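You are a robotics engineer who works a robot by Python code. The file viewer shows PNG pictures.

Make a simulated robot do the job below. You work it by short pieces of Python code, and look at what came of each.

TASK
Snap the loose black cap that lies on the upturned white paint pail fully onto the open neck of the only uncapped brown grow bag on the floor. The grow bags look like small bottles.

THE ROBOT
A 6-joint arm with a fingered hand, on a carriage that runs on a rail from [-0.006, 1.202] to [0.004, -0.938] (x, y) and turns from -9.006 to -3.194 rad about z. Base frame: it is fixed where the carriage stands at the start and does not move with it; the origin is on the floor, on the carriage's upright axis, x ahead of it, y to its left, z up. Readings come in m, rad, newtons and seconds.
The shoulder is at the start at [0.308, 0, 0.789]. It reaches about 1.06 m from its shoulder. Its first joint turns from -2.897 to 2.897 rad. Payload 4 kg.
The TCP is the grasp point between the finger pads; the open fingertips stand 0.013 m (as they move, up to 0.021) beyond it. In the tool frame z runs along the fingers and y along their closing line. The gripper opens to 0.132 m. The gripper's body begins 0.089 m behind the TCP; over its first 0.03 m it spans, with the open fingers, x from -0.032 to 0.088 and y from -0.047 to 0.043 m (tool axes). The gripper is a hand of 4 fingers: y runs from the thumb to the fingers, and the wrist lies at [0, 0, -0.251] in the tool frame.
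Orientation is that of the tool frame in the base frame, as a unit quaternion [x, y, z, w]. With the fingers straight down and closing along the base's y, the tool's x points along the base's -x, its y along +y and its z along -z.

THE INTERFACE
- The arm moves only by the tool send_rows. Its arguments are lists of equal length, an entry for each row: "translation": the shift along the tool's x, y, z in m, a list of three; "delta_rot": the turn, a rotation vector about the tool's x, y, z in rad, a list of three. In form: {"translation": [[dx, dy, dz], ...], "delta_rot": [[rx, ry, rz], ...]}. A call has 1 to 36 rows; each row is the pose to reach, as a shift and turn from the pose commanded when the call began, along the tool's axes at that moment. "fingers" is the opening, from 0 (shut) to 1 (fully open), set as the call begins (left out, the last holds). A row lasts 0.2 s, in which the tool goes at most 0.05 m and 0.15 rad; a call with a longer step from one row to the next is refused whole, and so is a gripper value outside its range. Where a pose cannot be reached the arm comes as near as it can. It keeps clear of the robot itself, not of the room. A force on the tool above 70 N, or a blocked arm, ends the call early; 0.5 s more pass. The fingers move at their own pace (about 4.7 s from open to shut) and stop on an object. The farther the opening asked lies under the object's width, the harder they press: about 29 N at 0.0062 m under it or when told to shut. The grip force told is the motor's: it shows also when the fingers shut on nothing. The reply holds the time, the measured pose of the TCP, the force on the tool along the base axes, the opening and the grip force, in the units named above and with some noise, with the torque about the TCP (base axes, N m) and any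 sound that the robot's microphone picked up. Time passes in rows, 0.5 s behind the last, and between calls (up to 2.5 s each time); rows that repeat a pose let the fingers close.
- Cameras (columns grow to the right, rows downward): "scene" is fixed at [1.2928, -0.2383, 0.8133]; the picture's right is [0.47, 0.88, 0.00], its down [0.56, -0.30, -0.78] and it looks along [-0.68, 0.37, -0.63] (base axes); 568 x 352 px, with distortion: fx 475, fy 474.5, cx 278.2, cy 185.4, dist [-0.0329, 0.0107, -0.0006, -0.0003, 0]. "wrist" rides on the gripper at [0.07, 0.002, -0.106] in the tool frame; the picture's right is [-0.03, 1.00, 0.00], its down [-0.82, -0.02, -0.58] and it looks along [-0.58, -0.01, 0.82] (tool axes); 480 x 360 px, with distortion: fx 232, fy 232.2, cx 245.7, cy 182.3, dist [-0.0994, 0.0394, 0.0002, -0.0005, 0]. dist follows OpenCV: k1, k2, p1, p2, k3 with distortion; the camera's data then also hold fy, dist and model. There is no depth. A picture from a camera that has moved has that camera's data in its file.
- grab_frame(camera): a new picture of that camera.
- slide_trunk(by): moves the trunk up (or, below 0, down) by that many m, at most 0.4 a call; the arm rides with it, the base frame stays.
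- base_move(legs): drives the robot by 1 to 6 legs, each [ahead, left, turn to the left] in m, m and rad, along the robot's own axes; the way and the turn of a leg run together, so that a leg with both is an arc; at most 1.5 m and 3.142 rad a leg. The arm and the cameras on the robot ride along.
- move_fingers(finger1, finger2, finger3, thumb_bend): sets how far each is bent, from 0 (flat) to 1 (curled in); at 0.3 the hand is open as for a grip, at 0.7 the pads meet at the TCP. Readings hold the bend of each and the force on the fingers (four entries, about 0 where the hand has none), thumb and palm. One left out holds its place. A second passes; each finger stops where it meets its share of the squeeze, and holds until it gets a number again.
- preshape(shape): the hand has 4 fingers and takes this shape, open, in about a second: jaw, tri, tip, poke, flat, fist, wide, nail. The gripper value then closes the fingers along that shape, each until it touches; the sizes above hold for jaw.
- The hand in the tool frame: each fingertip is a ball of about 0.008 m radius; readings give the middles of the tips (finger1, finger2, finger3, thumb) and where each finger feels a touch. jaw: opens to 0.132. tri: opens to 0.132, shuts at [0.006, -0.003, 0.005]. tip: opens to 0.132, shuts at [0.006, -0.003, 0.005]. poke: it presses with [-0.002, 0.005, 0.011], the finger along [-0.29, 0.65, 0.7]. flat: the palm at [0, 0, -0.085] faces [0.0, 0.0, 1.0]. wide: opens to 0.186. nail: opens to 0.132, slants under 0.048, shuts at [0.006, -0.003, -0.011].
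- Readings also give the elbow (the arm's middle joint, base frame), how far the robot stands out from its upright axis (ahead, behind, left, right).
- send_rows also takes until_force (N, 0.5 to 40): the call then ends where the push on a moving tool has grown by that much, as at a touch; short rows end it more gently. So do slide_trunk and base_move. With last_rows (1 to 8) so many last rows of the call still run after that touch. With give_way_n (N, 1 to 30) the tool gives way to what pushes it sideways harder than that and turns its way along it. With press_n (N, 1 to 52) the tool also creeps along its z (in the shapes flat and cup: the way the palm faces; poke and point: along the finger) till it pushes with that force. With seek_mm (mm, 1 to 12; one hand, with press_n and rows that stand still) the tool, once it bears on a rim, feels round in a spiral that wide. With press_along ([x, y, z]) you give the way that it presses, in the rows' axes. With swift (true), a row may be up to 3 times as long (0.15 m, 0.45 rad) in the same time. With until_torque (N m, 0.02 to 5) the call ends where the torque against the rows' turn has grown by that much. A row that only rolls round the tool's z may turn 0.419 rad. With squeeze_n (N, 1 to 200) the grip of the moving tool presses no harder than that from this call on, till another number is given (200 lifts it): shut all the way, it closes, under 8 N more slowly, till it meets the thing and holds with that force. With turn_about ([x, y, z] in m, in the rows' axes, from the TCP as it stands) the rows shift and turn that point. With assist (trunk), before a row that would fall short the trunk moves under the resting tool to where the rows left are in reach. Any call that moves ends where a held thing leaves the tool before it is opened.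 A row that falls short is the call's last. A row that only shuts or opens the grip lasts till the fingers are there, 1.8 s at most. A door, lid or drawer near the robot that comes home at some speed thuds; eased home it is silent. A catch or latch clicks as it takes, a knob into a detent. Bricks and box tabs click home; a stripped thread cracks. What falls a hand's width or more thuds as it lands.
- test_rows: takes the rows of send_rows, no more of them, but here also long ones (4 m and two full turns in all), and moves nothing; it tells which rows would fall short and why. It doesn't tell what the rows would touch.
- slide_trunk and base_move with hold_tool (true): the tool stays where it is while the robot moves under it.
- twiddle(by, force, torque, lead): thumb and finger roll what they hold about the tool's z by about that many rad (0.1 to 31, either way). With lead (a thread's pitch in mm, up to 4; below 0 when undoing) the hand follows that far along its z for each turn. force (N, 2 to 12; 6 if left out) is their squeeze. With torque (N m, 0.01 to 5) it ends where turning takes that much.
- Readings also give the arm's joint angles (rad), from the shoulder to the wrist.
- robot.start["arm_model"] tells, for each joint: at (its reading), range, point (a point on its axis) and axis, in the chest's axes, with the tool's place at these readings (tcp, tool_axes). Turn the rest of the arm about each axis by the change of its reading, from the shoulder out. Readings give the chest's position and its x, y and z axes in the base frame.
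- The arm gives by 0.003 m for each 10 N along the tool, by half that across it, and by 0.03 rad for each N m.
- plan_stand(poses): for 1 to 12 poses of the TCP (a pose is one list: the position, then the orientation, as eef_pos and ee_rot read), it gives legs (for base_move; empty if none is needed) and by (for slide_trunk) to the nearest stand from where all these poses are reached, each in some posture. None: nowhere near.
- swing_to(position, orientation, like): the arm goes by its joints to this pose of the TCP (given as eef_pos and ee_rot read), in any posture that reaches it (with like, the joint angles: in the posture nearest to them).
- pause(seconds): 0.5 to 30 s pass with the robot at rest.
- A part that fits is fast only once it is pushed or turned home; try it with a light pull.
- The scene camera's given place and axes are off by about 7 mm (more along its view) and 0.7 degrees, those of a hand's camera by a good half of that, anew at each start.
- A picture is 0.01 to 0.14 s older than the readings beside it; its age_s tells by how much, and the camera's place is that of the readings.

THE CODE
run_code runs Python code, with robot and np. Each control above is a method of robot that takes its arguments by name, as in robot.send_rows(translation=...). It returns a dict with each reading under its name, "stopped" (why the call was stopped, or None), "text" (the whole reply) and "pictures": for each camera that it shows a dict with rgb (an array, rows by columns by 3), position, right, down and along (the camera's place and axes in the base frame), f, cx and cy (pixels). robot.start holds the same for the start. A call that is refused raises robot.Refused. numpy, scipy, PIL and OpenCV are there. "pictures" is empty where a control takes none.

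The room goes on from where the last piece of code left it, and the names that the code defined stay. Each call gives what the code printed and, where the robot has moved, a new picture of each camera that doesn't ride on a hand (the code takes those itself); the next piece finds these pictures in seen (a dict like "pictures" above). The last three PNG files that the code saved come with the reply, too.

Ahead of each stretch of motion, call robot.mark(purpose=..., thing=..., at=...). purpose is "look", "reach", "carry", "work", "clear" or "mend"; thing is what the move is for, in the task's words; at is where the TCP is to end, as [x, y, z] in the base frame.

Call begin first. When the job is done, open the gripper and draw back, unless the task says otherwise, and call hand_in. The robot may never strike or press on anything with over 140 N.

Request:
begin()

```text
The code runs in /workdir/runs/start0.
time: 0.0
eef_pos: [0.8463, -0.2699, 0.4019]
ee_rot: [0.0, 1.0, -0.001, 0.0]
contact_force: [0.1, 0.1, 0.9]
torque: [0.04, -0.03, -0.02]
opening: 0.1318
finger_force: 0.1
shape: jaw
bend: [0.3, 0.3, 0.3, 0.3]
finger forces: [0.0, 0.1, 0.1, 0.0, 0.1, 0.0]
fingertips: [[0.0179, 0.0738, 0.0044], [-0.0174, 0.0739, 0.0048], [-0.0182, -0.0743, 0.0049], [0.0182, -0.0746, 0.005]]
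joint angles: [0.464, 1.052, 0.0, 1.593, 0.0, 0.496, -2.035]
elbow: [0.6579, -0.1728, 0.9643]
trunk travel left (down, up): [-0.104, 0.524]
robot x, y, heading: [-0.0015, -0.002, -0.003]
stands out: [0.909, 0.3, 1.433, 1.168]
chest position: [0.3089, 0.0001, 0.7886]
chest axes: [[1.0, 0.0, 0.0], [0.0, 1.0, 0.0], [0.0, 0.0, 1.0]]
at 0 s; pictures: scene
```

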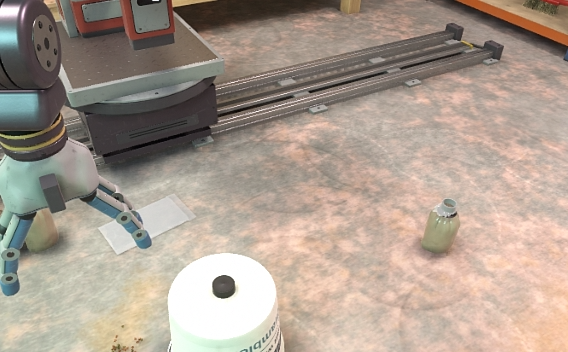

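```python
from PIL import Image
import cv2
s=robot.start
for k,v in s.items():
    if k!='pictures': print(k,v)
def show(p,name,sc=2,crop=None):
    im=p['rgb']
    if crop: im=im[crop[1]:crop[3],crop[0]:crop[2]]
    im=cv2.resize(im,None,fx=sc,fy=sc,interpolation=cv2.INTER_CUBIC)
    Image.fromarray(im).save(name)
r=robot.grab_frame(camera='scene'); print(r.keys())
ps=r['pictures']['scene']
r=robot.grab_frame(camera='wrist')
pw=r['pictures']['wrist']
for p in (ps,pw): print({k:v for k,v in p.items() if k!='rgb'})
show(ps,'s.png',2.5);show(pw,'w.png',2)
```

```text
stopped None
text time: 0.0
eef_pos: [0.8463, -0.2699, 0.4019]
ee_rot: [0.0, 1.0, -0.001, 0.0]
contact_force: [0.1, 0.1, 0.9]
torque: [0.04, -0.03, -0.02]
opening: 0.1318
finger_force: 0.1
shape: jaw
bend: [0.3, 0.3, 0.3, 0.3]
finger forces: [0.0, 0.1, 0.1, 0.0, 0.1, 0.0]
fingertips: [[0.0179, 0.0738, 0.0044], [-0.0174, 0.0739, 0.0048], [-0.0182, -0.0743, 0.0049], [0.0182, -0.0746, 0.005]]
joint angles: [0.464, 1.052, 0.0, 1.593, 0.0, 0.496, -2.035]
elbow: [0.6579, -0.1728, 0.9643]
trunk travel left (down, up): [-0.104, 0.524]
robot x, y, heading: [-0.0015, -0.002, -0.003]
stands out: [0.909, 0.3, 1.433, 1.168]
chest position: [0.3089, 0.0001, 0.7886]
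chest axes: [[1.0, 0.0, 0.0], [0.0, 1.0, 0.0], [0.0, 0.0, 1.0]]
time 0.0
eef_pos [0.8463, -0.2699, 0.4019]
ee_rot [0.0, 1.0, -0.001, 0.0]
contact_force [0.1, 0.1, 0.9]
torque [0.04, -0.03, -0.02]
opening 0.1318
finger_force 0.1
shape jaw
bend [0.3, 0.3, 0.3, 0.3]
finger forces [0.0, 0.1, 0.1, 0.0, 0.1, 0.0]
fingertips [[0.0179, 0.0738, 0.0044], [-0.0174, 0.0739, 0.0048], [-0.0182, -0.0743, 0.0049], [0.0182, -0.0746, 0.005]]
joint angles [0.464, 1.052, 0.0, 1.593, 0.0, 0.496, -2.035]
elbow [0.6579, -0.1728, 0.9643]
trunk travel left (down, up) [-0.104, 0.524]
robot x, y, heading [-0.0015, -0.002, -0.003]
stands out [0.909, 0.3, 1.433, 1.168]
chest position [0.3089, 0.0001, 0.7886]
chest axes [[1.0, 0.0, 0.0], [0.0, 1.0, 0.0], [0.0, 0.0, 1.0]]
arm_model {'at': [0.46426, 1.05208, 0.0, 1.59296, -0.00017, 0.49637, -2.03505], 'range': [[-2.86234, 2.86234], [-1.46608, 2.05949], [0.0, 0.0], [0.03491, 2.56563], [-2.86234, 2.86234], [-2.00713, 2.00713], [-3.00197, 3.00197]], 'point': [[0.0, 0.0, -0.1625], [0.0, 0.0, 0.0], [0.0988, -0.0495, 0.0631], [0.347, -0.1738, 0.1754], [0.4297, -0.2152, 0.0887], [0.5386, -0.2697, -0.1361], [0.5386, -0.2697, -0.2061]], 'axis': [[0.0, 0.0, -1.0], [0.4478, 0.8942, 0.0], [0.0, 0.0, 0.0], [0.4478, 0.8942, 0.0], [0.4259, -0.2133, -0.8793], [0.4477, 0.8942, 0.0], [0.0, -0.0001, -1.0]], 'slides': [False, False, False, False, False, False, False], 'tcp': [0.5386, -0.2697, -0.3875], 'tool_axes': [[-1.0, 0.0, 0.0], [0.0, 1.0, -0.0001], [0.0, -0.0001, -1.0]]}
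dict_keys(['stopped', 'text', 'taken', 'pictures'])
{'position': array([ 1.2928, -0.2383,  0.8133]), 'right': array([0.4745, 0.8803, 0.    ]), 'down': array([ 0.5551, -0.2992, -0.7761]), 'along': array([-0.6832,  0.3683, -0.6306]), 'f': 475.0, 'cx': 278.2, 'cy': 185.4, 'fy': 474.5, 'dist': array([-0.0329,  0.0107, -0.0006, -0.0003,  0.    ]), 'model': 'radial', 'age_s': 0.033}
{'position': array([ 0.7779, -0.2689,  0.5095]), 'right': array([2.400e-02, 9.997e-01, 9.000e-04]), 'down': array([ 0.8161, -0.0202,  0.5775]), 'along': array([ 0.5773, -0.0131, -0.8164]), 'f': 232.0, 'cx': 245.7, 'cy': 182.3, 'fy': 232.2, 'dist': array([-0.0994,  0.0394,  0.0002, -0.0005,  0.    ]), 'model': 'radial', 'age_s': 0.042}
at 0 s; pictures: s.png, w.png
```

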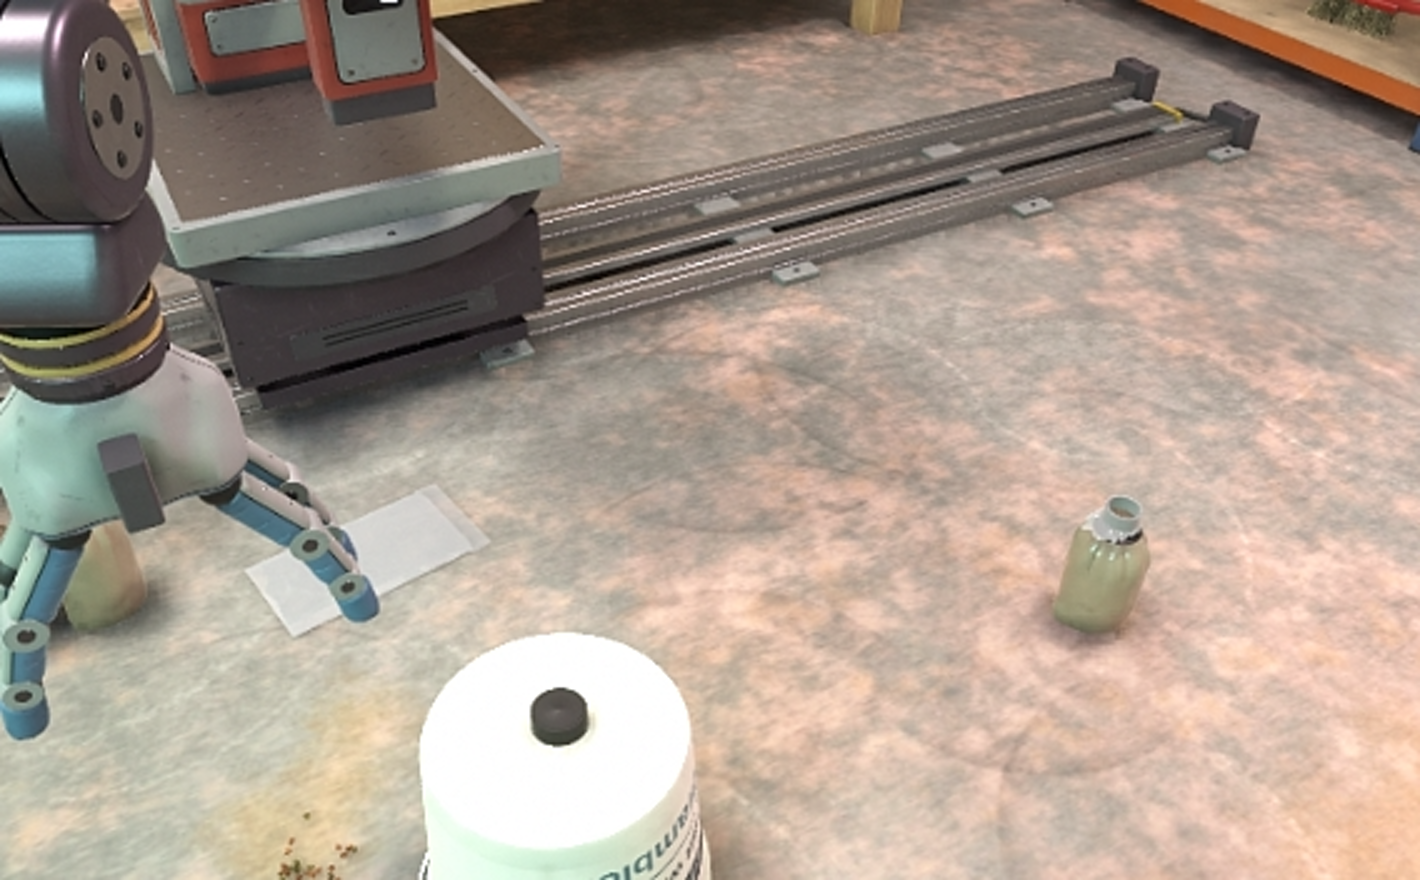

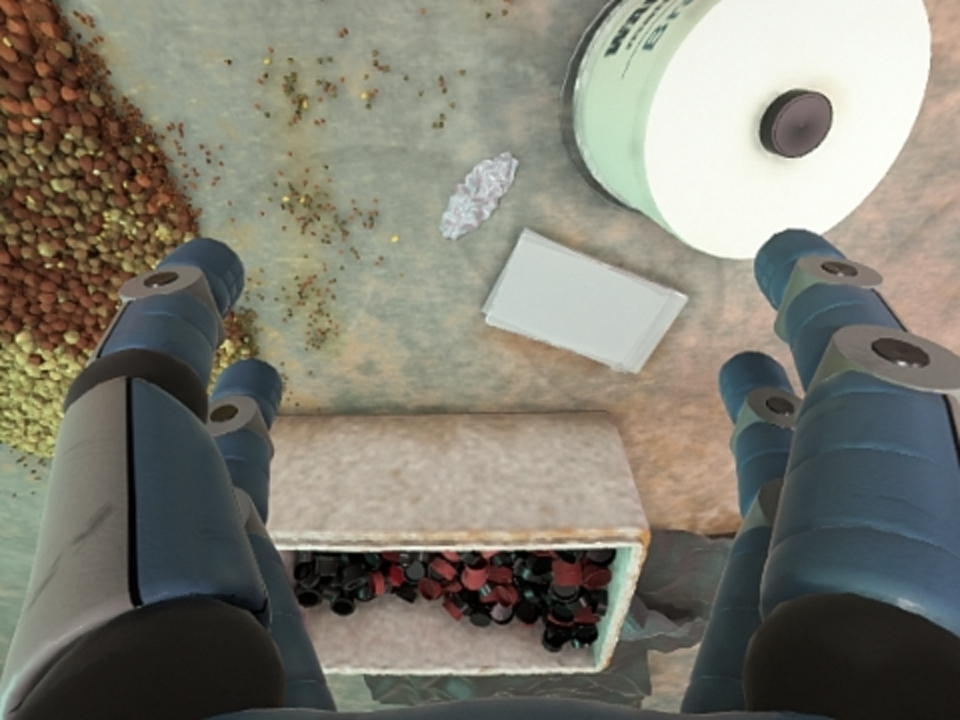

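```python
from scipy.spatial.transform import Rotation as Rot
def K(p): return np.array([[p['f'],0,p['cx']],[0,p['fy'],p['cy']],[0,0,1.]])
def Rc(p):
    R=np.array([p['right'],p['down'],p['along']]).T
    return R
def ray(p,u,v):
    x=cv2.undistortPointsIter(np.array([[[u,v]]],float),K(p),np.array(p['dist'],float),None,None,(3,100,1e-9))[0,0]
    d=Rc(p)@np.array([x[0],x[1],1.]); return np.array(p['position']),d/np.linalg.norm(d)
def proj(p,X):
    X=np.atleast_2d(np.array(X,float)); c=(X-p['position'])@Rc(p)
    return cv2.projectPoints(c,np.zeros(3),np.zeros(3),K(p),np.array(p['dist'],float))[0][:,0]
def onz(p,u,v,z):
    o,d=ray(p,u,v); return o+d*(z-o[2])/d[2]
def tri(rs):
    A=np.zeros((3,3));b=np.zeros(3)
    for o,d in rs:
        M=np.eye(3)-np.outer(d,d);A+=M;b+=M@o
    X=np.linalg.solve(A,b)
    return X,[np.linalg.norm(np.cross(X-o,d)) for o,d in rs]
def zoom(p,name,cx,cy,h=30,sc=12,gam=1,pts=None):
    x0=int(cx-h);y0=int(cy-h)
    M=np.array([[sc,0,-x0*sc],[0,sc,-y0*sc]],float)
    im=cv2.warpAffine(p['rgb'],M,(2*h*sc,2*h*sc),flags=cv2.INTER_CUBIC)
    if gam!=1: im=(255*(im/255.)**gam).astype(np.uint8)
    im=np.ascontiguousarray(im)
    for x in range((x0//10+1)*10,x0+2*h,10):
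        cv2.line(im,((x-x0)*sc,0),((x-x0)*sc,10),(255,0,0),1);cv2.putText(im,str(x),((x-x0)*sc-12,22),0,0.4,(255,0,0),1)
    for y in range((y0//10+1)*10,y0+2*h,10):
        cv2.line(im,(0,(y-y0)*sc),(10,(y-y0)*sc),(255,0,0),1);cv2.putText(im,str(y),(12,(y-y0)*sc+4),0,0.4,(255,0,0),1)
    if pts is not None:
        for q in pts: cv2.circle(im,(int(round((q[0]-x0)*sc)),int(round((q[1]-y0)*sc))),1,(255,0,0),-1)
    if name: Image.fromarray(im).save(name)
    return im
ps0,pw0=ps,pw
zoom(ps,'a.png',224,286,25,14,0.6);zoom(pw,'b.png',398,62,30,12,0.7);zoom(ps,'c.png',441,226,36,12)
print(tri([ray(ps,223.5,283),ray(pw,401.5,61.5)]))
print(onz(ps,436,243,0))
```

```text
(array([ 0.81626545, -0.08139916,  0.20930661]), [np.float64(0.00024771921413739584), np.float64(0.00024771921413729777)])
[7.80177859e-01 4.63165600e-01 1.11022302e-16]
at 0 s; pictures: a.png, b.png, c.png
```

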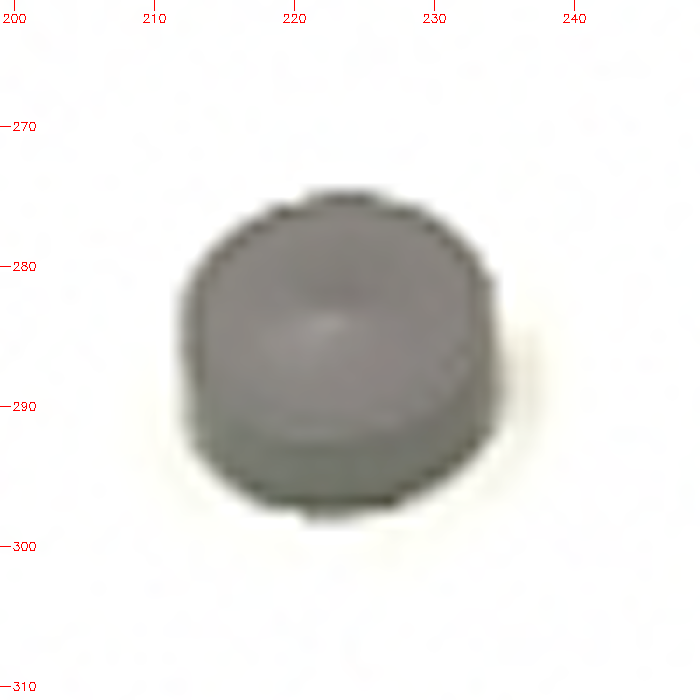

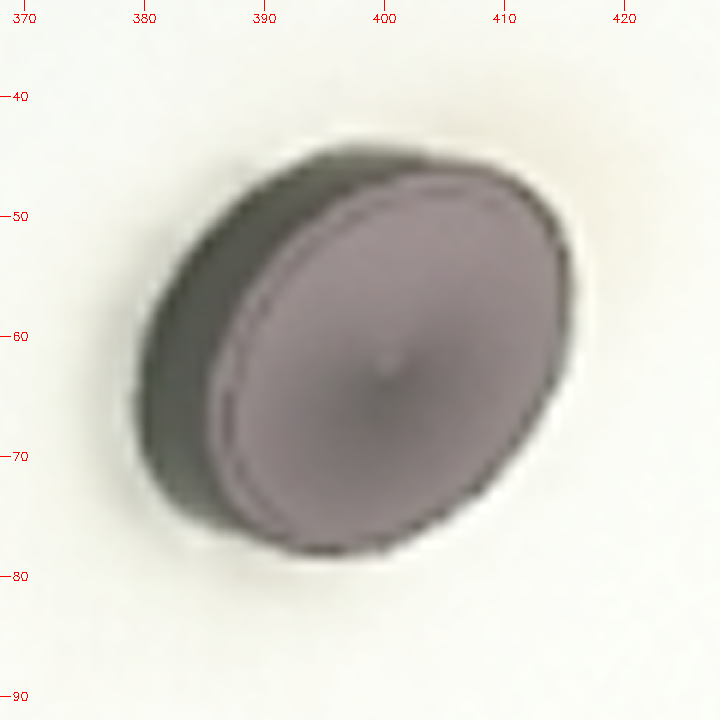

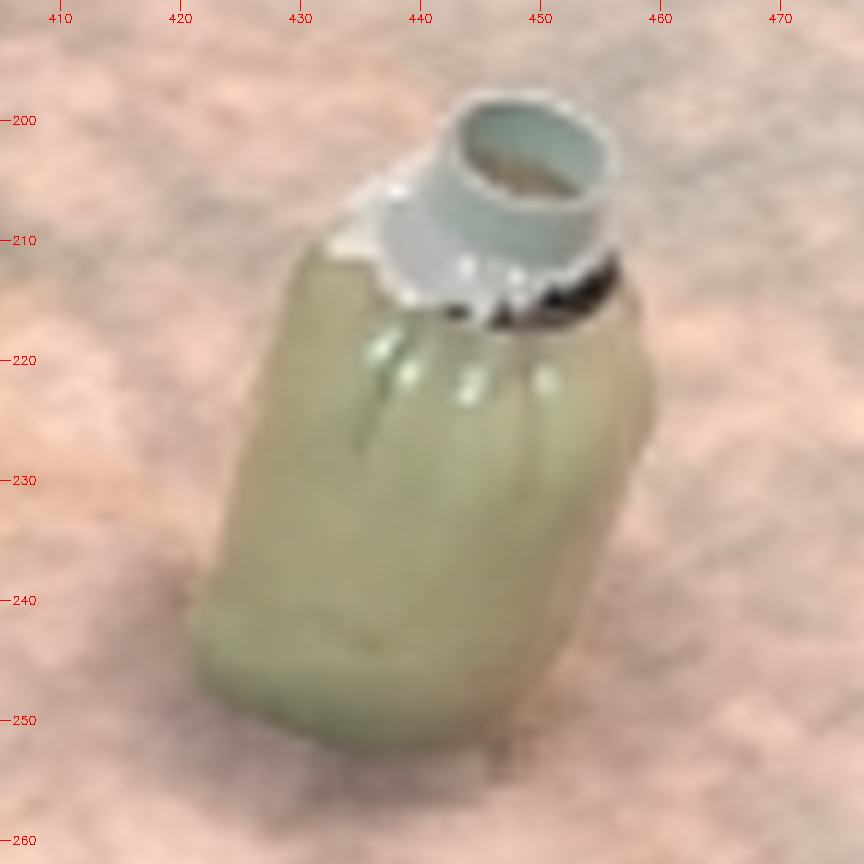

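```python
from scipy.optimize import least_squares
from scipy.spatial import ConvexHull
from scipy import ndimage as ndi
def grab(cam,n=6):
    L=[robot.grab_frame(camera=cam)['pictures'][cam] for _ in range(n)]
    p=dict(L[-1]); p['rgb']=np.mean([q['rgb'] for q in L],0).round().astype(np.uint8)
    for k in ('position','right','down','along'): p[k]=np.mean([q[k] for q in L],0)
    return p
def edge(p,c,rmax,n=72):
    g=p['rgb'].astype(float).mean(2); out=[]
    for a in np.linspace(0,2*np.pi,n,endpoint=False):
        r=np.arange(0,rmax,0.1); x=c[0]+r*np.cos(a); y=c[1]+r*np.sin(a)
        v=ndi.map_coordinates(g,[y,x],order=1)
        i=np.argmax(v>155)
        if i>0: out.append((x[i],y[i]))
    return np.array(out)
th=np.linspace(0,2*np.pi,120,endpoint=False)
def circ(x,y,z,r): return np.c_[x+r*np.cos(th),y+r*np.sin(th),np.full(len(th),z)]
def sil(p,q,E):
    P=proj(p,np.vstack([circ(q[0],q[1],q[2],q[3]),circ(q[0],q[1],q[2]-q[4],q[3])]))
    eq=ConvexHull(P).equations
    return (E@eq[:,:2].T+eq[:,2]).max(1)
ps0=grab('scene');pw0=grab('wrist')
Es=edge(ps0,(223,286),20);Ew=edge(pw0,(398,61),28)
f=least_squares(lambda q:np.r_[sil(ps0,q,Es),sil(pw0,q,Ew)],[0.816,-0.081,0.209,0.018,0.015],x_scale=0.001)
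print(f.x,np.std(f.fun))
for z in (0.12,0.13,0.14,0.15,0.16):
    X=onz(ps0,449.3,202.5,z); print(X,proj(ps0,[X[0],X[1],0]), np.linalg.norm(onz(ps0,442.2,201,z)-onz(ps0,456.5,204.3,z)))
R0=Rot.from_quat(s['ee_rot']); p0=np.array(s['eef_pos'])
T=[R0.inv().apply(np.array(t)-p0).tolist() for t in ([0.816,-0.081,0.30],[0.816,-0.081,0.21],[0.80,0.2,0.29],[0.78,0.47,0.26],[0.78,0.47,0.13])]
print(robot.test_rows(translation=T,delta_rot=[[0,0,0]]*5)['text'])
```

```text
[ 0.81737839 -0.08291776  0.20961502  0.01854124  0.01399916] 0.1848012637884281
[0.77566935 0.47313157 0.12      ] [[437.84937741 240.33821067]] 0.031038365736061474
[0.78312832 0.46287004 0.13      ] [[436.79163224 243.81655658]] 0.03059067547591345
[0.7905873  0.45260852 0.14      ] [[435.71641672 247.35013104]] 0.030142985215765576
[0.79804627 0.44234699 0.15      ] [[434.62330759 250.94021986]] 0.029695294955617308
[0.80550524 0.43208547 0.16      ] [[433.51186834 254.58814783]] 0.029247604695469522
every row is in reach
fingertips at the last pose, as now bent (base frame): [[0.762, 0.545, 0.126], [0.798, 0.545, 0.126], [0.798, 0.397, 0.126], [0.762, 0.397, 0.126]]
at 0 s; pictures: scene
```

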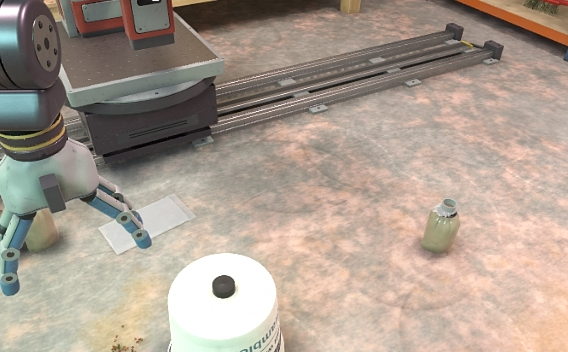

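```python
RD=Rot.from_quat([0,1,0,0])
def rows(d,n):
    t=np.arange(1,n+1)/n; w=3*t**2-2*t**3
    return [RD.inv().apply(np.array(d)*k).tolist() for k in w]
def mv(d,n,**kw):
    global last
    last=robot.send_rows(translation=rows(d,n),delta_rot=[[0,0,0]]*n,**kw)
    print(last['text']); return last
robot.mark(purpose='reach',thing='loose black cap',at=[0.817,-0.083,0.215])
r1=mv(np.array([0.817,-0.083,0.285])-np.array([0.847,-0.2697,0.4015]),12,fingers=0.45)
pw1=grab('wrist');ps1=grab('scene')
show(pw1,'w.png',2);show(ps1,'s.png',2.5)
print({k:v for k,v in pw1.items() if k!='rgb'})
```

```text
time: 2.8
eef_pos: [0.8164, -0.0828, 0.2866]
ee_rot: [0.0, 1.0, -0.001, 0.0]
contact_force: [-0.5, -0.3, 0.8]
torque: [-0.01, -0.03, 0.01]
opening: 0.059
finger_force: 0.1
shape: jaw
bend: [0.52, 0.52, 0.52, 0.52]
finger forces: [0.0, 0.0, 0.0, 0.0, 0.0, 0.0]
fingertips: [[0.0177, 0.0369, 0.0055], [-0.0178, 0.0365, 0.0054], [-0.0187, -0.0373, 0.0054], [0.0173, -0.038, 0.0047]]
joint angles: [0.161, 1.211, 0.0, 1.756, -0.003, 0.175, -1.728]
elbow: [0.716, -0.0678, 0.8995]
joints allow a turn about the tool's z of: [4.712, -1.222]
trunk travel left (down, up): [-0.104, 0.524]
robot x, y, heading: [-0.0015, -0.002, -0.003]
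stands out: [0.867, 0.3, 1.433, 1.168]
chest position: [0.3089, 0.0001, 0.7885]
chest axes: [[1.0, 0.0, 0.0], [0.0, 1.0, 0.0], [0.0, 0.0, 1.0]]
{'position': array([ 0.7465, -0.0828,  0.3946]), 'right': array([ 2.590e-02,  9.997e-01, -7.000e-04]), 'down': array([ 0.8156, -0.0207,  0.5783]), 'along': array([ 0.578 , -0.0155, -0.8158]), 'f': 232.0, 'cx': 245.7, 'cy': 182.3, 'fy': 232.2, 'dist': array([-0.0994,  0.0394,  0.0002, -0.0005,  0.    ]), 'model': 'radial', 'age_s': 0.052}
at 3 s; pictures: scene, w.png, s.png
```

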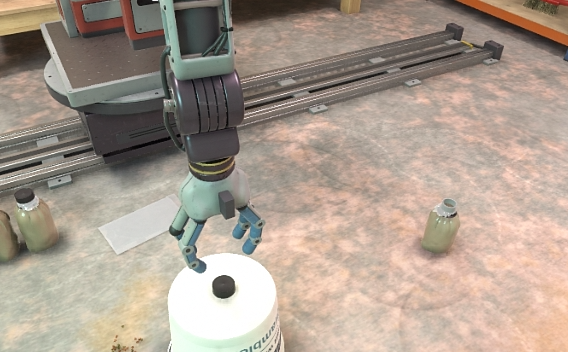

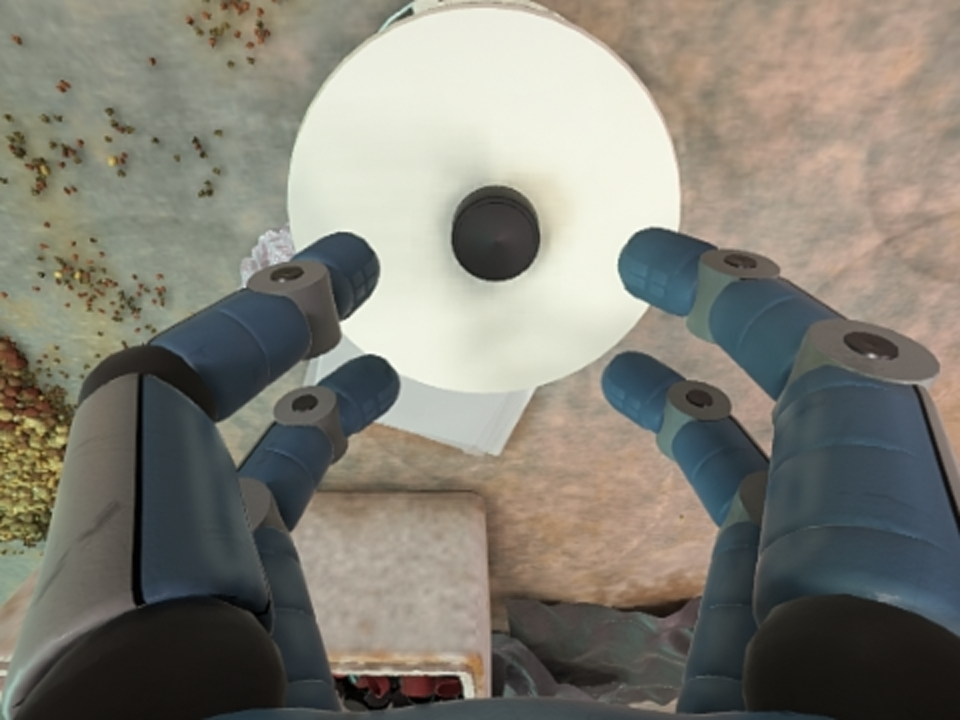

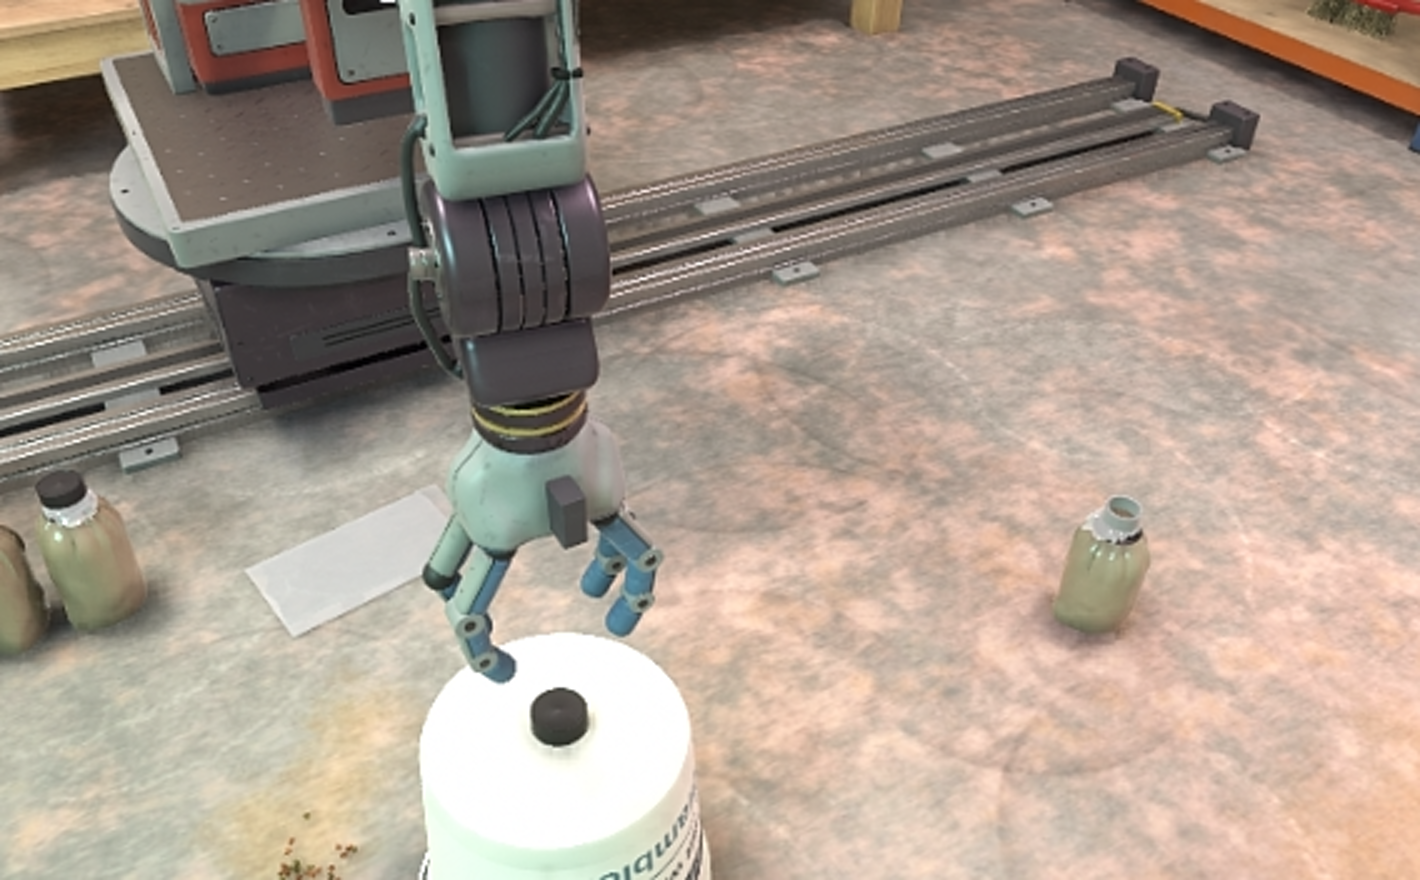

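```python
def edge(p,c,rmax,n=72,thr=None,a0=0,a1=2*np.pi):
    g=p['rgb'].astype(float).mean(2); out=[]
    for a in np.linspace(a0,a1,n,endpoint=False):
        r=np.arange(0,rmax,0.1); x=c[0]+r*np.cos(a); y=c[1]+r*np.sin(a)
        v=ndi.map_coordinates(g,[y,x],order=3)
        dv=ndi.gaussian_filter1d(v,5,order=1)
        i=np.argmax(dv)
        if i>0: out.append((x[i],y[i]))
    return np.array(out)
Es=edge(ps0,(223,286),20);Ew=edge(pw0,(398,61),28);E1=edge(pw1,(248,117),32)
f=least_squares(lambda q:np.r_[sil(ps0,q,Es),sil(pw0,q,Ew),sil(pw1,q,E1)],[0.816,-0.081,0.209,0.018,0.015],x_scale=0.001);print(f.x,np.std(f.fun))
f=least_squares(lambda q:np.r_[sil(pw0,q,Ew),sil(pw1,q,E1)],[0.816,-0.081,0.209,0.018,0.015],x_scale=0.001);print(f.x,np.std(f.fun))
def tips(r): return np.array(r['eef_pos'])+Rot.from_quat(r['ee_rot']).apply(np.array(r['fingertips']))
def ball(p,c,r=0.008):
    d=c-p['position'];d/=np.linalg.norm(d);a=np.cross(d,[0,1,0.]);a/=np.linalg.norm(a);b=np.cross(d,a)
    return proj(p,c+r*(np.outer(np.cos(th),a)+np.outer(np.sin(th),b)))
q=f.x
zoom(pw1,'a.png',250,160,100,5,0.7,np.vstack([ball(pw1,c) for c in tips(r1)]+[proj(pw1,circ(*q[:4]))[::3]]))
zoom(ps1,'b.png',220,250,55,9,0.7,np.vstack([ball(ps1,c)[::3] for c in tips(r1)]))
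zoom(ps1,'c.png',36,220,36,12,0.8)
```

```text
[ 0.81589621 -0.08283067  0.20753083  0.01886788  0.01262538] 0.9483434858014369
[ 0.81579731 -0.0829376   0.20771474  0.01890548  0.01237639] 1.1436446790879595
at 3 s; pictures: a.png, b.png, c.png
```

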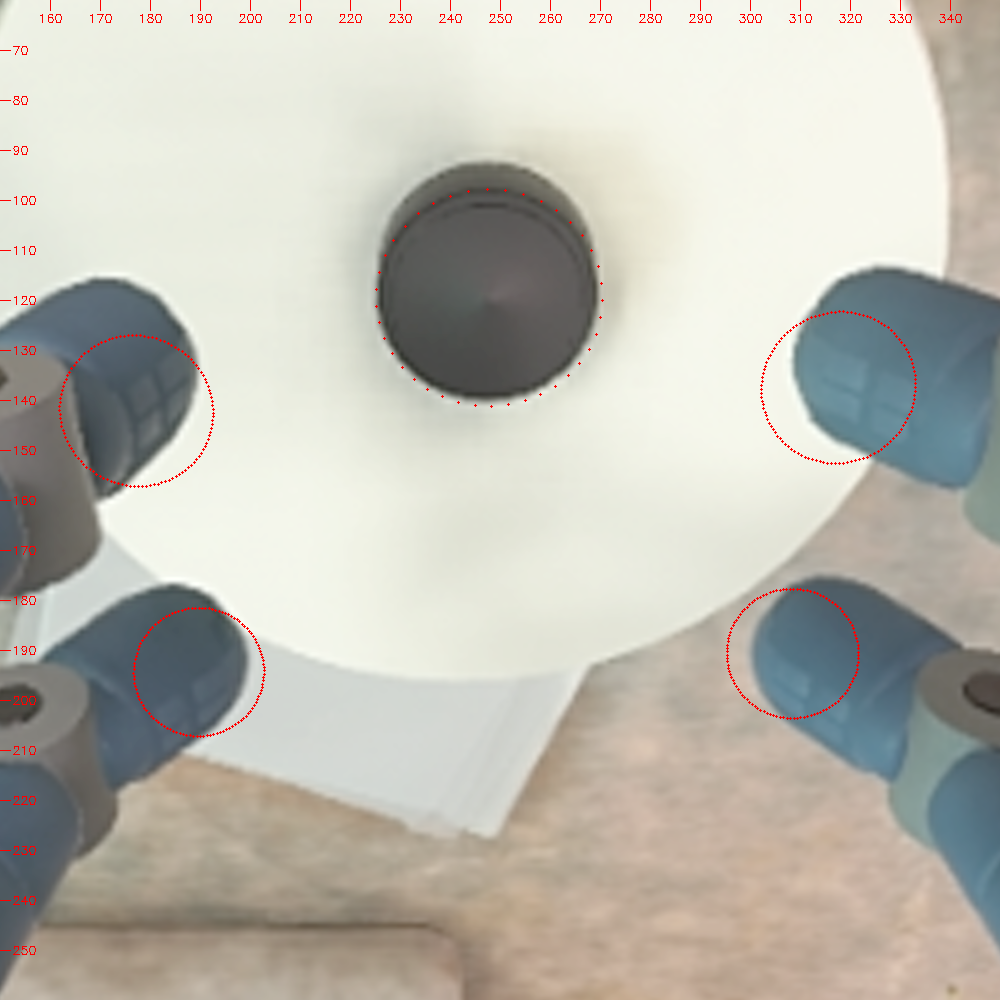

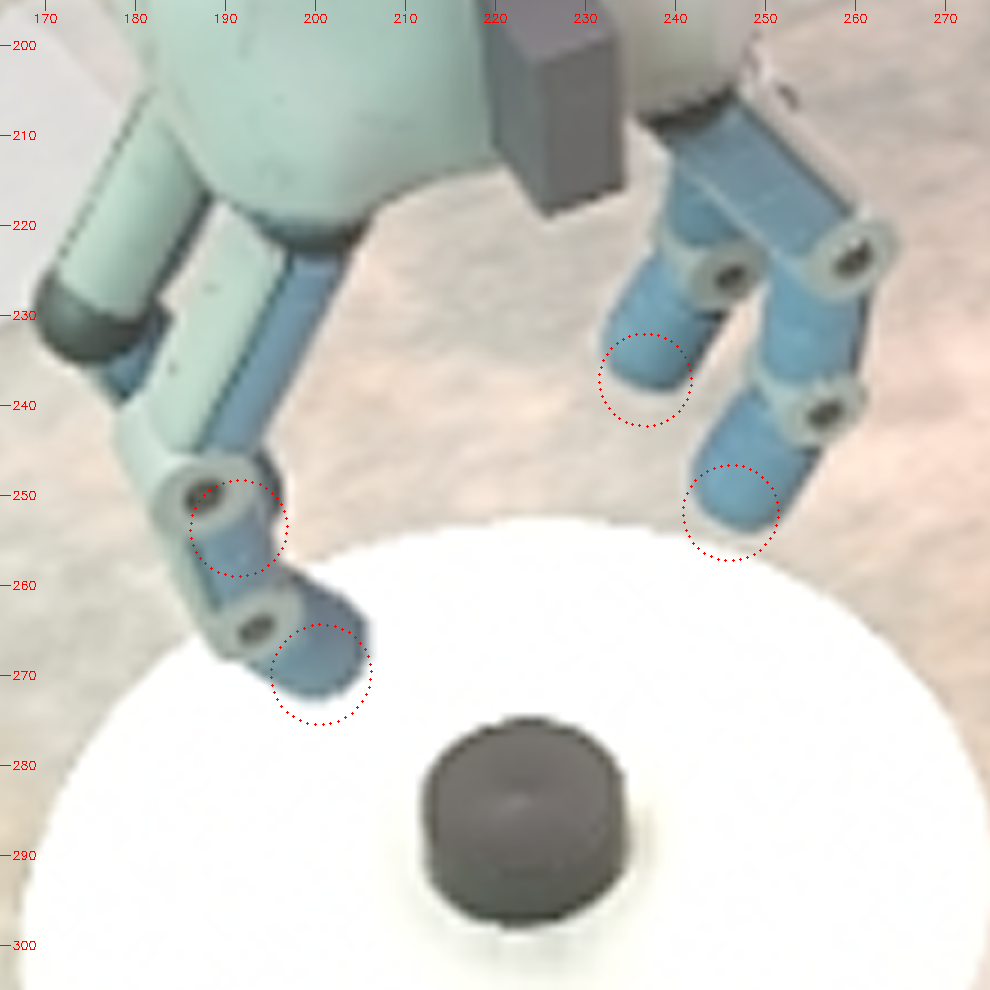

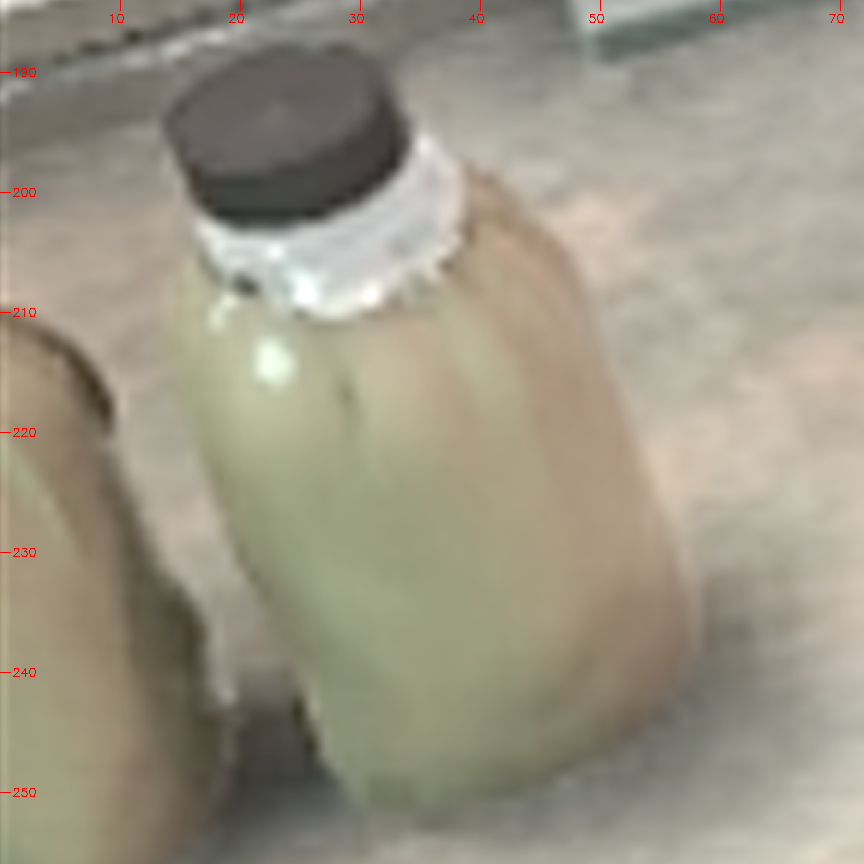

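```python
np.set_printoptions(precision=4,suppress=True,linewidth=160)
print(sil(pw0,q,Ew).round(1));print(sil(pw1,q,E1).round(1))
f=least_squares(lambda q:np.r_[sil(ps0,q,Es),sil(pw0,q,Ew),sil(pw1,q,E1)],[0.816,-0.081,0.209,0.018,0.015],x_scale=0.001,loss='cauchy',f_scale=0.4);print(f.x,np.median(abs(f.fun)))
f=least_squares(lambda q:np.r_[sil(pw0,q,Ew),sil(pw1,q,E1)],[0.816,-0.081,0.209,0.018,0.015],x_scale=0.001,loss='cauchy',f_scale=0.4);print(f.x,np.median(abs(f.fun)))
zoom(pw0,'a.png',250,180,200,3,0.7,np.vstack([ball(pw0,c)[::3] for c in tips(s)]))
```

```text
[ 0.9  1.2  1.2  1.1  1.3  1.4  1.4  1.4  1.4  1.5  1.7  1.4  1.4  1.5  1.4  1.4  1.5  1.6  1.4  1.2  1.1  1.1  1.1  0.9  0.8  0.9  1.2  1.2  1.1  0.8  0.5
  0.3 -0.1 -0.2 -0.6 -0.6 -0.5 -0.8 -0.8 -1.  -1.2 -1.1 -1.3 -1.3 -1.4 -1.4 -1.4 -1.5 -1.6 -1.6 -1.6 -1.6 -1.6 -1.6 -1.6 -1.8 -1.9 -2.  -2.  -2.  -2.  -1.7
 -1.7 -1.3 -0.9 -0.5 -0.3 -0.1  0.   0.3  0.4  0.7]
[-0.8 -0.9 -0.9 -0.9 -1.1 -1.1 -1.  -1.  -1.2 -1.  -1.  -1.3 -1.1 -1.1 -1.1 -1.  -1.  -1.1 -1.  -1.  -0.9 -0.9 -0.7 -0.6 -0.6 -0.6 -0.5 -0.6 -0.4 -0.4 -0.2
 -0.2 -0.2 -0.1 -0.  -0.1  0.1  0.2  0.5  0.9  0.5  1.1  1.1  1.4  1.4  1.5  1.5  1.6  1.5  1.6  1.7  1.8  1.6  1.5  1.5  1.4  1.5  1.3  1.3  1.1  1.1  0.9
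  0.8  0.6  0.6  0.4  0.3  0.1 -0.1 -0.4 -0.6 -0.7]
[ 0.8173 -0.0828  0.2095  0.0185  0.0136] 0.19532632203072353
[ 0.8173 -0.0826  0.2093  0.0186  0.0137] 0.2982764773395772
at 3 s; pictures: a.png
```

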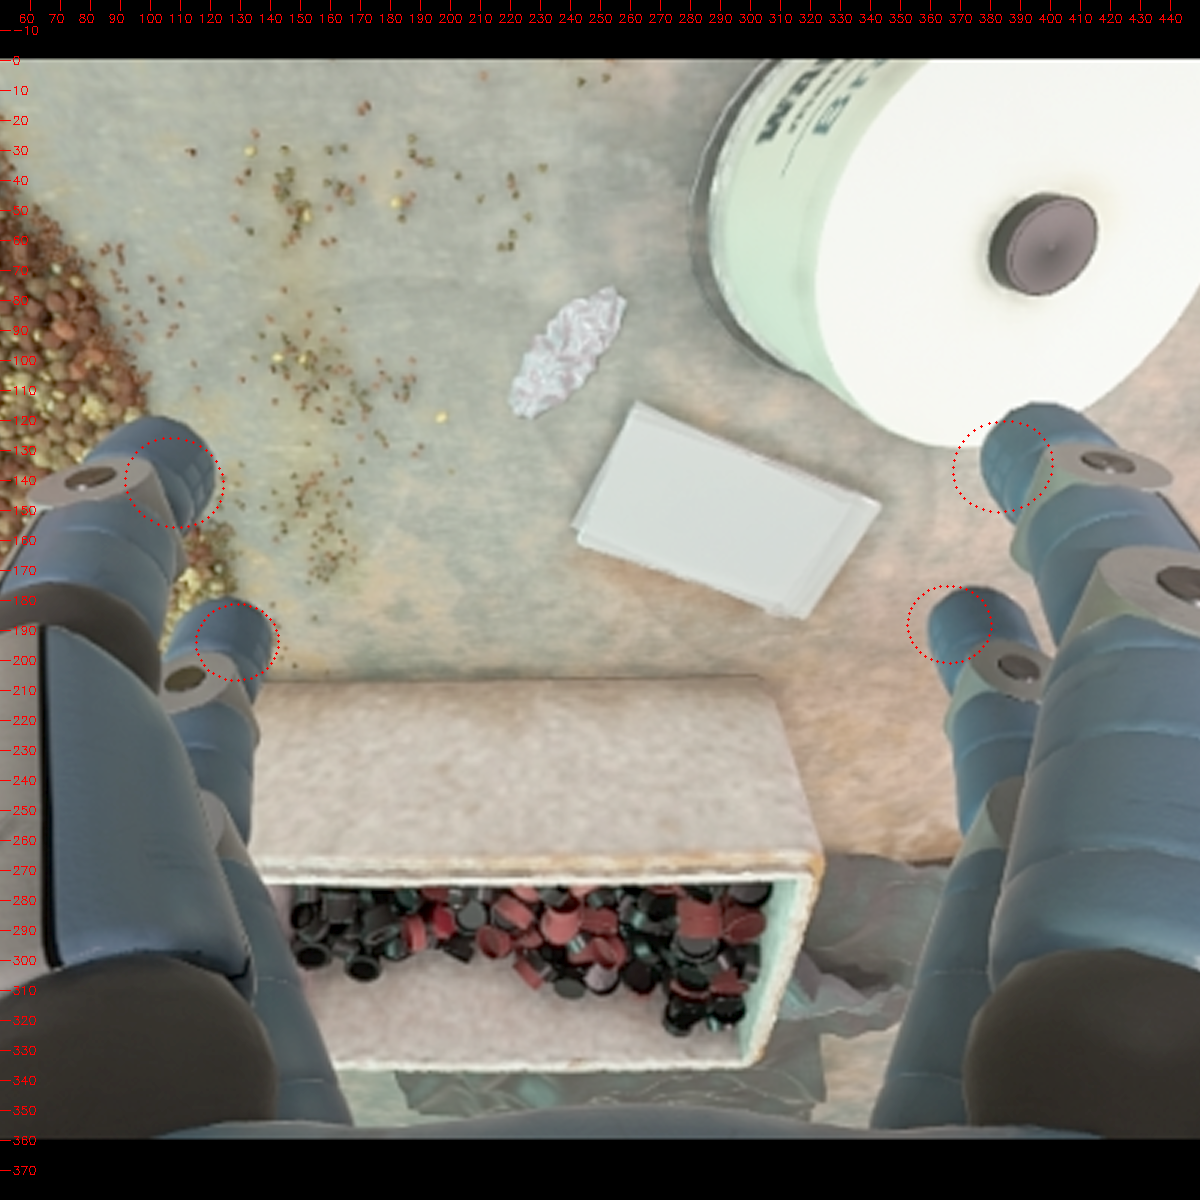

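```python
print(np.array([robot.grab_frame(camera='wrist')['pictures']['wrist']['position'] for _ in range(4)]))
def ortho(p,x0,x1,y0,y1,res,z=0):
    xs=np.arange(x0,x1,res);ys=np.arange(y0,y1,res)
    X,Y=np.meshgrid(xs,ys,indexing='ij');P=np.c_[X.ravel(),Y.ravel(),np.full(X.size,z)]
    c=(P-p['position'])@Rc(p);x=c[:,0]/c[:,2];y=c[:,1]/c[:,2];r2=x*x+y*y;k1,k2,p1,p2,_=p['dist'];m=1+k1*r2+k2*r2*r2
    u=p['f']*(x*m+2*p1*x*y+p2*(r2+2*x*x))+p['cx'];v=p['fy']*(y*m+p1*(r2+2*y*y)+2*p2*x*y)+p['cy']
    u[c[:,2]<0.02]=-100
    return cv2.remap(p['rgb'],u.reshape(X.shape).astype(np.float32),v.reshape(X.shape).astype(np.float32),cv2.INTER_CUBIC)
def match(pa,pb,box,res=0.002,h=16,sr=9,thr=0.75):
    A=ortho(pa,*box,res);B=ortho(pb,*box,res)
    def hp(I):
        g=np.log(I.astype(np.float32).mean(2)+10);return ndi.gaussian_filter(g,1.0)-ndi.gaussian_filter(g,5)
    a,b=hp(A),hp(B);out=[]
    for i in range(h+sr,a.shape[0]-h-sr,h):
        for j in range(h+sr,a.shape[1]-h-sr,h):
            if A[i-h-6:i+h+7,j-h-6:j+h+7].max(2).min()==0 or B[i-h-sr:i+h+sr+1,j-h-sr:j+h+sr+1].max(2).min()==0: continue
            m=cv2.matchTemplate(b[i-h-sr:i+h+sr+1,j-h-sr:j+h+sr+1],a[i-h:i+h+1,j-h:j+h+1],cv2.TM_CCOEFF_NORMED)
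            u,v=np.unravel_index(m.argmax(),m.shape)
            if m.max()<thr or min(u,v)==0 or max(u,v)==2*sr: continue
            du=u-sr+0.5*(m[u-1,v]-m[u+1,v])/(m[u-1,v]-2*m[u,v]+m[u+1,v]);dv=v-sr+0.5*(m[u,v-1]-m[u,v+1])/(m[u,v-1]-2*m[u,v]+m[u,v+1])
            Xa=[box[0]+i*res,box[2]+j*res,0];Xb=[Xa[0]+du*res,Xa[1]+dv*res,0]
            out.append(np.r_[proj(pa,Xa)[0],proj(pb,Xb)[0],Xa[:2],du*res,dv*res,m.max()])
    return np.array(out),np.hstack([A,B])
box=(0.66,1.3,-0.6,0.6)
M01,I=match(pw0,pw1,box);M1s,I2=match(pw1,ps1,box);M0s,_=match(pw0,ps1,box)
print(len(M01),len(M1s),len(M0s));print(M01[::3,4:]);print(M1s[::3,4:])
Image.fromarray(np.vstack([I,I2])).save('a.png')
```

```text
[[ 0.7465 -0.0828  0.3946]
 [ 0.7465 -0.0828  0.3946]
 [ 0.7465 -0.0828  0.3946]
 [ 0.7465 -0.0828  0.3946]]
60 14 0
[[ 0.806  -0.39   -0.0025 -0.0058  0.9582]
 [ 0.806  -0.294  -0.0022 -0.005   0.9264]
 [ 0.838  -0.358  -0.0021 -0.0055  0.9622]
 [ 0.87   -0.454  -0.0021 -0.0066  0.8984]
 [ 0.87   -0.358  -0.0021 -0.0058  0.9568]
 [ 0.902  -0.454  -0.0018 -0.0068  0.8589]
 [ 0.934  -0.486  -0.0014 -0.0072  0.8741]
 [ 0.966  -0.518  -0.0013 -0.0071  0.7693]
 [ 1.094  -0.102   0.0085 -0.0101  0.9064]
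 [ 1.094  -0.006  -0.0008 -0.0051  0.9151]
 [ 1.126  -0.134   0.0057 -0.0096  0.9384]
 [ 1.126  -0.038  -0.0011 -0.0057  0.9728]
 [ 1.158  -0.166   0.0056 -0.0078  0.8168]
 [ 1.158  -0.07    0.002  -0.0076  0.9017]
 [ 1.19   -0.23    0.0002 -0.0046  0.9274]
 [ 1.19   -0.134   0.001  -0.0043  0.8937]
 [ 1.19   -0.038   0.0001 -0.0038  0.9845]
 [ 1.222  -0.23    0.     -0.0059  0.897 ]
 [ 1.222  -0.134   0.0012 -0.0042  0.84  ]
 [ 1.222  -0.038   0.0004 -0.0037  0.9802]]
[[ 0.774   0.122  -0.0067 -0.0033  0.9532]
 [ 0.806   0.122  -0.0068 -0.0031  0.9699]
 [ 0.806   0.218  -0.0077 -0.0048  0.9777]
 [ 0.838   0.186  -0.0077 -0.0039  0.9899]
 [ 0.87    0.25   -0.0086 -0.005   0.9746]]
at 3 s; pictures: a.png
```

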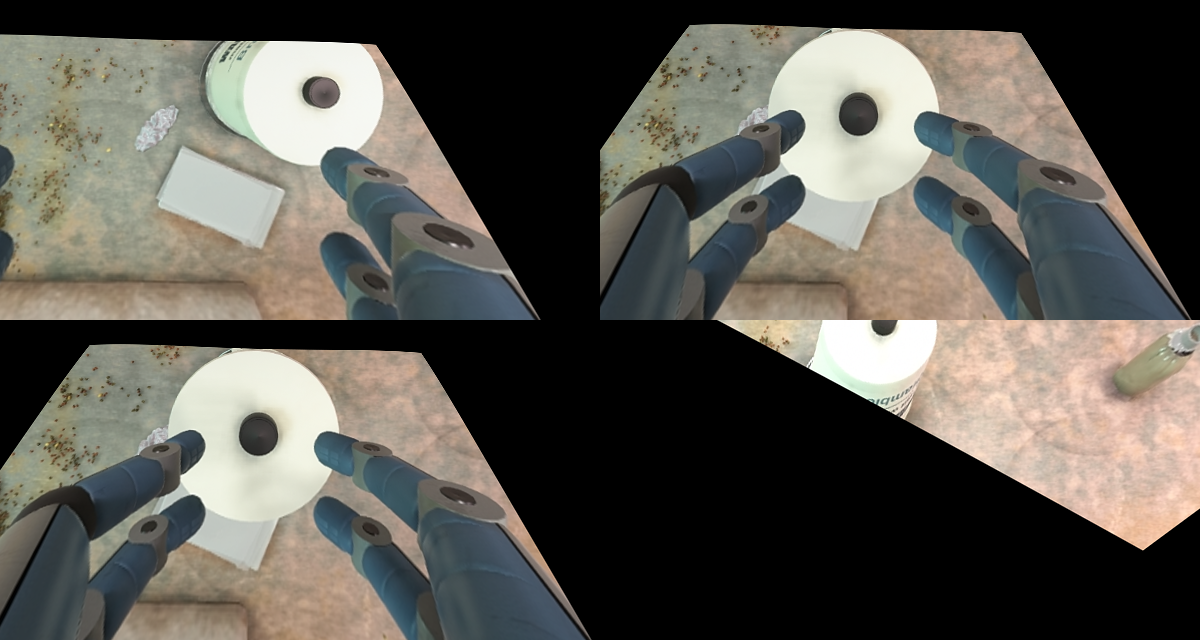

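```python
def adj(p,dp,dr):
    o=dict(p);o['position']=p['position']+dp;R=Rot.from_rotvec(dr)
    for k in ('right','down','along'):o[k]=R.apply(p[k])
    return o
def rimedge(p,c,angs,w=0.008,sign=-1):
    g=p['rgb'].astype(float)[...,0];out=[]
    for a in angs:
        r=np.linspace(c[3]-w,c[3]+w,81);P=proj(p,np.c_[c[0]+r*np.cos(a),c[1]+r*np.sin(a),np.full(81,c[2])])
        if P.min()<2 or P[:,0].max()>g.shape[1]-3 or P[:,1].max()>g.shape[0]-3: continue
        v=ndi.map_coordinates(g,[P[:,1],P[:,0]],order=3);dv=sign*ndi.gaussian_filter1d(v,3,order=1);i=dv.argmax()
        if 3<i<77 and v[:i-8].size and v[:max(1,i-12)].min()>200: out.append(P[i])
    return np.array(out)
a_=onz(pw1,144,98,0.195);b_=onz(pw1,340,98,0.195);c_=onz(pw1,243,196,0.195);print(a_,b_,c_)
rp=(b_[1]-a_[1])/2;pc=[c_[0]-rp,(a_[1]+b_[1])/2,0.195,rp];print(pc)
angs=np.linspace(0,2*np.pi,48,endpoint=False)
Rs,R0_,R1_=[rimedge(p,pc,angs) for p in (ps0,pw0,pw1)]
def onzv(p,UV,z):
    x=cv2.undistortPointsIter(np.ascontiguousarray(UV,float).reshape(-1,1,2),K(p),np.array(p['dist'],float),None,None,(3,50,1e-10))[:,0]
    d=np.c_[x,np.ones(len(x))]@Rc(p).T;return p['position']+d*((z-p['position'][2])/d[:,2])[:,None]
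def fl(pa,pb,M): return (proj(pb,onzv(pa,M[:,:2],0))-M[:,2:4]).ravel()
M01g=M01[(M01[:,4]<1.0)|((M01[:,5]>-0.04)&(M01[:,4]<1.2))]
def cams(x):
    return adj(ps0,x[6:9],x[9:12]),adj(pw0,x[0:3]+x[12:15],x[3:6]+x[15:18]),adj(pw1,x[0:3]+x[18:21],x[3:6]+x[21:24])
sig=np.r_[[0.003]*3,[0.005]*3,[0.006]*3,[0.009]*3,([0.0007]*3+[0.0015]*3)*2]
def res(x):
    S,A,B=cams(x);q=x[24:29];pc=x[29:33]
    r=[fl(A,B,M01g)/0.5,fl(B,S,M1s)/0.4,sil(S,q,Es)/0.8,sil(A,q,Ew)/0.8,sil(B,q,E1)/0.8]
    for p,E in ((S,Rs),(A,R0_),(B,R1_)):
        r.append((np.linalg.norm(onzv(p,E,pc[2])[:,:2]-pc[:2],axis=1)-pc[3])/0.001)
    r=np.concatenate(r);r=np.sign(r)*np.sqrt(4*np.log1p(r*r/4))
    return np.r_[r,x[:24]/sig]
f=least_squares(res,np.r_[np.zeros(24),0.817,-0.083,0.209,0.0185,0.014,pc],x_scale=0.001)
x=f.x;sd=np.sqrt(np.diag(np.linalg.inv(f.jac.T@f.jac)))
for n,a,b in (('wrist',0,6),('scene',6,12),('v0',12,18),('v1',18,24),('cap',24,29),('pail',29,33)):print(n,x[a:b],sd[a:b])
print(np.std(f.fun));xb=x
```

```text
[ 0.797  -0.1716  0.195 ] [ 0.8015 -0.0034  0.195 ] [ 0.9063 -0.09    0.195 ]
[np.float64(0.8222281284511568), np.float64(-0.08751125466681947), 0.195, np.float64(0.08408103437142872)]
wrist [ 0.001   0.0015 -0.005  -0.0001  0.0056  0.0086] [0.0027 0.0027 0.0017 0.0021 0.003  0.0035]
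scene [-0.004  -0.0061 -0.002   0.0097 -0.0062 -0.0036] [0.0036 0.0035 0.0036 0.0023 0.0032 0.0043]
v0 [-0.0004 -0.0006  0.0002 -0.0006  0.0001  0.0004] [0.0006 0.0006 0.0006 0.0012 0.0012 0.0011]
v1 [ 0.0004  0.0007 -0.0005  0.0006  0.0004  0.0003] [0.0006 0.0006 0.0006 0.0012 0.0012 0.0011]
cap [ 0.8148 -0.0804  0.2025  0.0187  0.0137] [0.0028 0.0029 0.0011 0.0001 0.0006]
pail [ 0.8195 -0.0854  0.1886  0.087 ] [0.0028 0.0029 0.001  0.0003]
0.45367283940301195
at 3 s; pictures: none, as the robot has not moved
```

```python
S,A,B=cams(xb)
def nomtips(r,y): return np.array(r['eef_pos'])+Rot.from_quat(r['ee_rot']).apply(np.array([[.018,y,.005],[-.018,y,.005],[-.018,-y,.005],[.018,-y,.005]]))
zoom(B,'a.png',250,160,100,5,0.7,np.vstack([ball(B,c+xb[18:21]) for c in nomtips(r1,0.0373)]+[proj(B,circ(*xb[24:28]))[::3]]))
S1=adj(ps1,xb[6:9],xb[9:12])
zoom(S1,'b.png',220,250,55,9,0.7,np.vstack([ball(S1,c)[::3] for c in tips(r1)]))
```

```text
at 3 s; pictures: a.png, b.png
```

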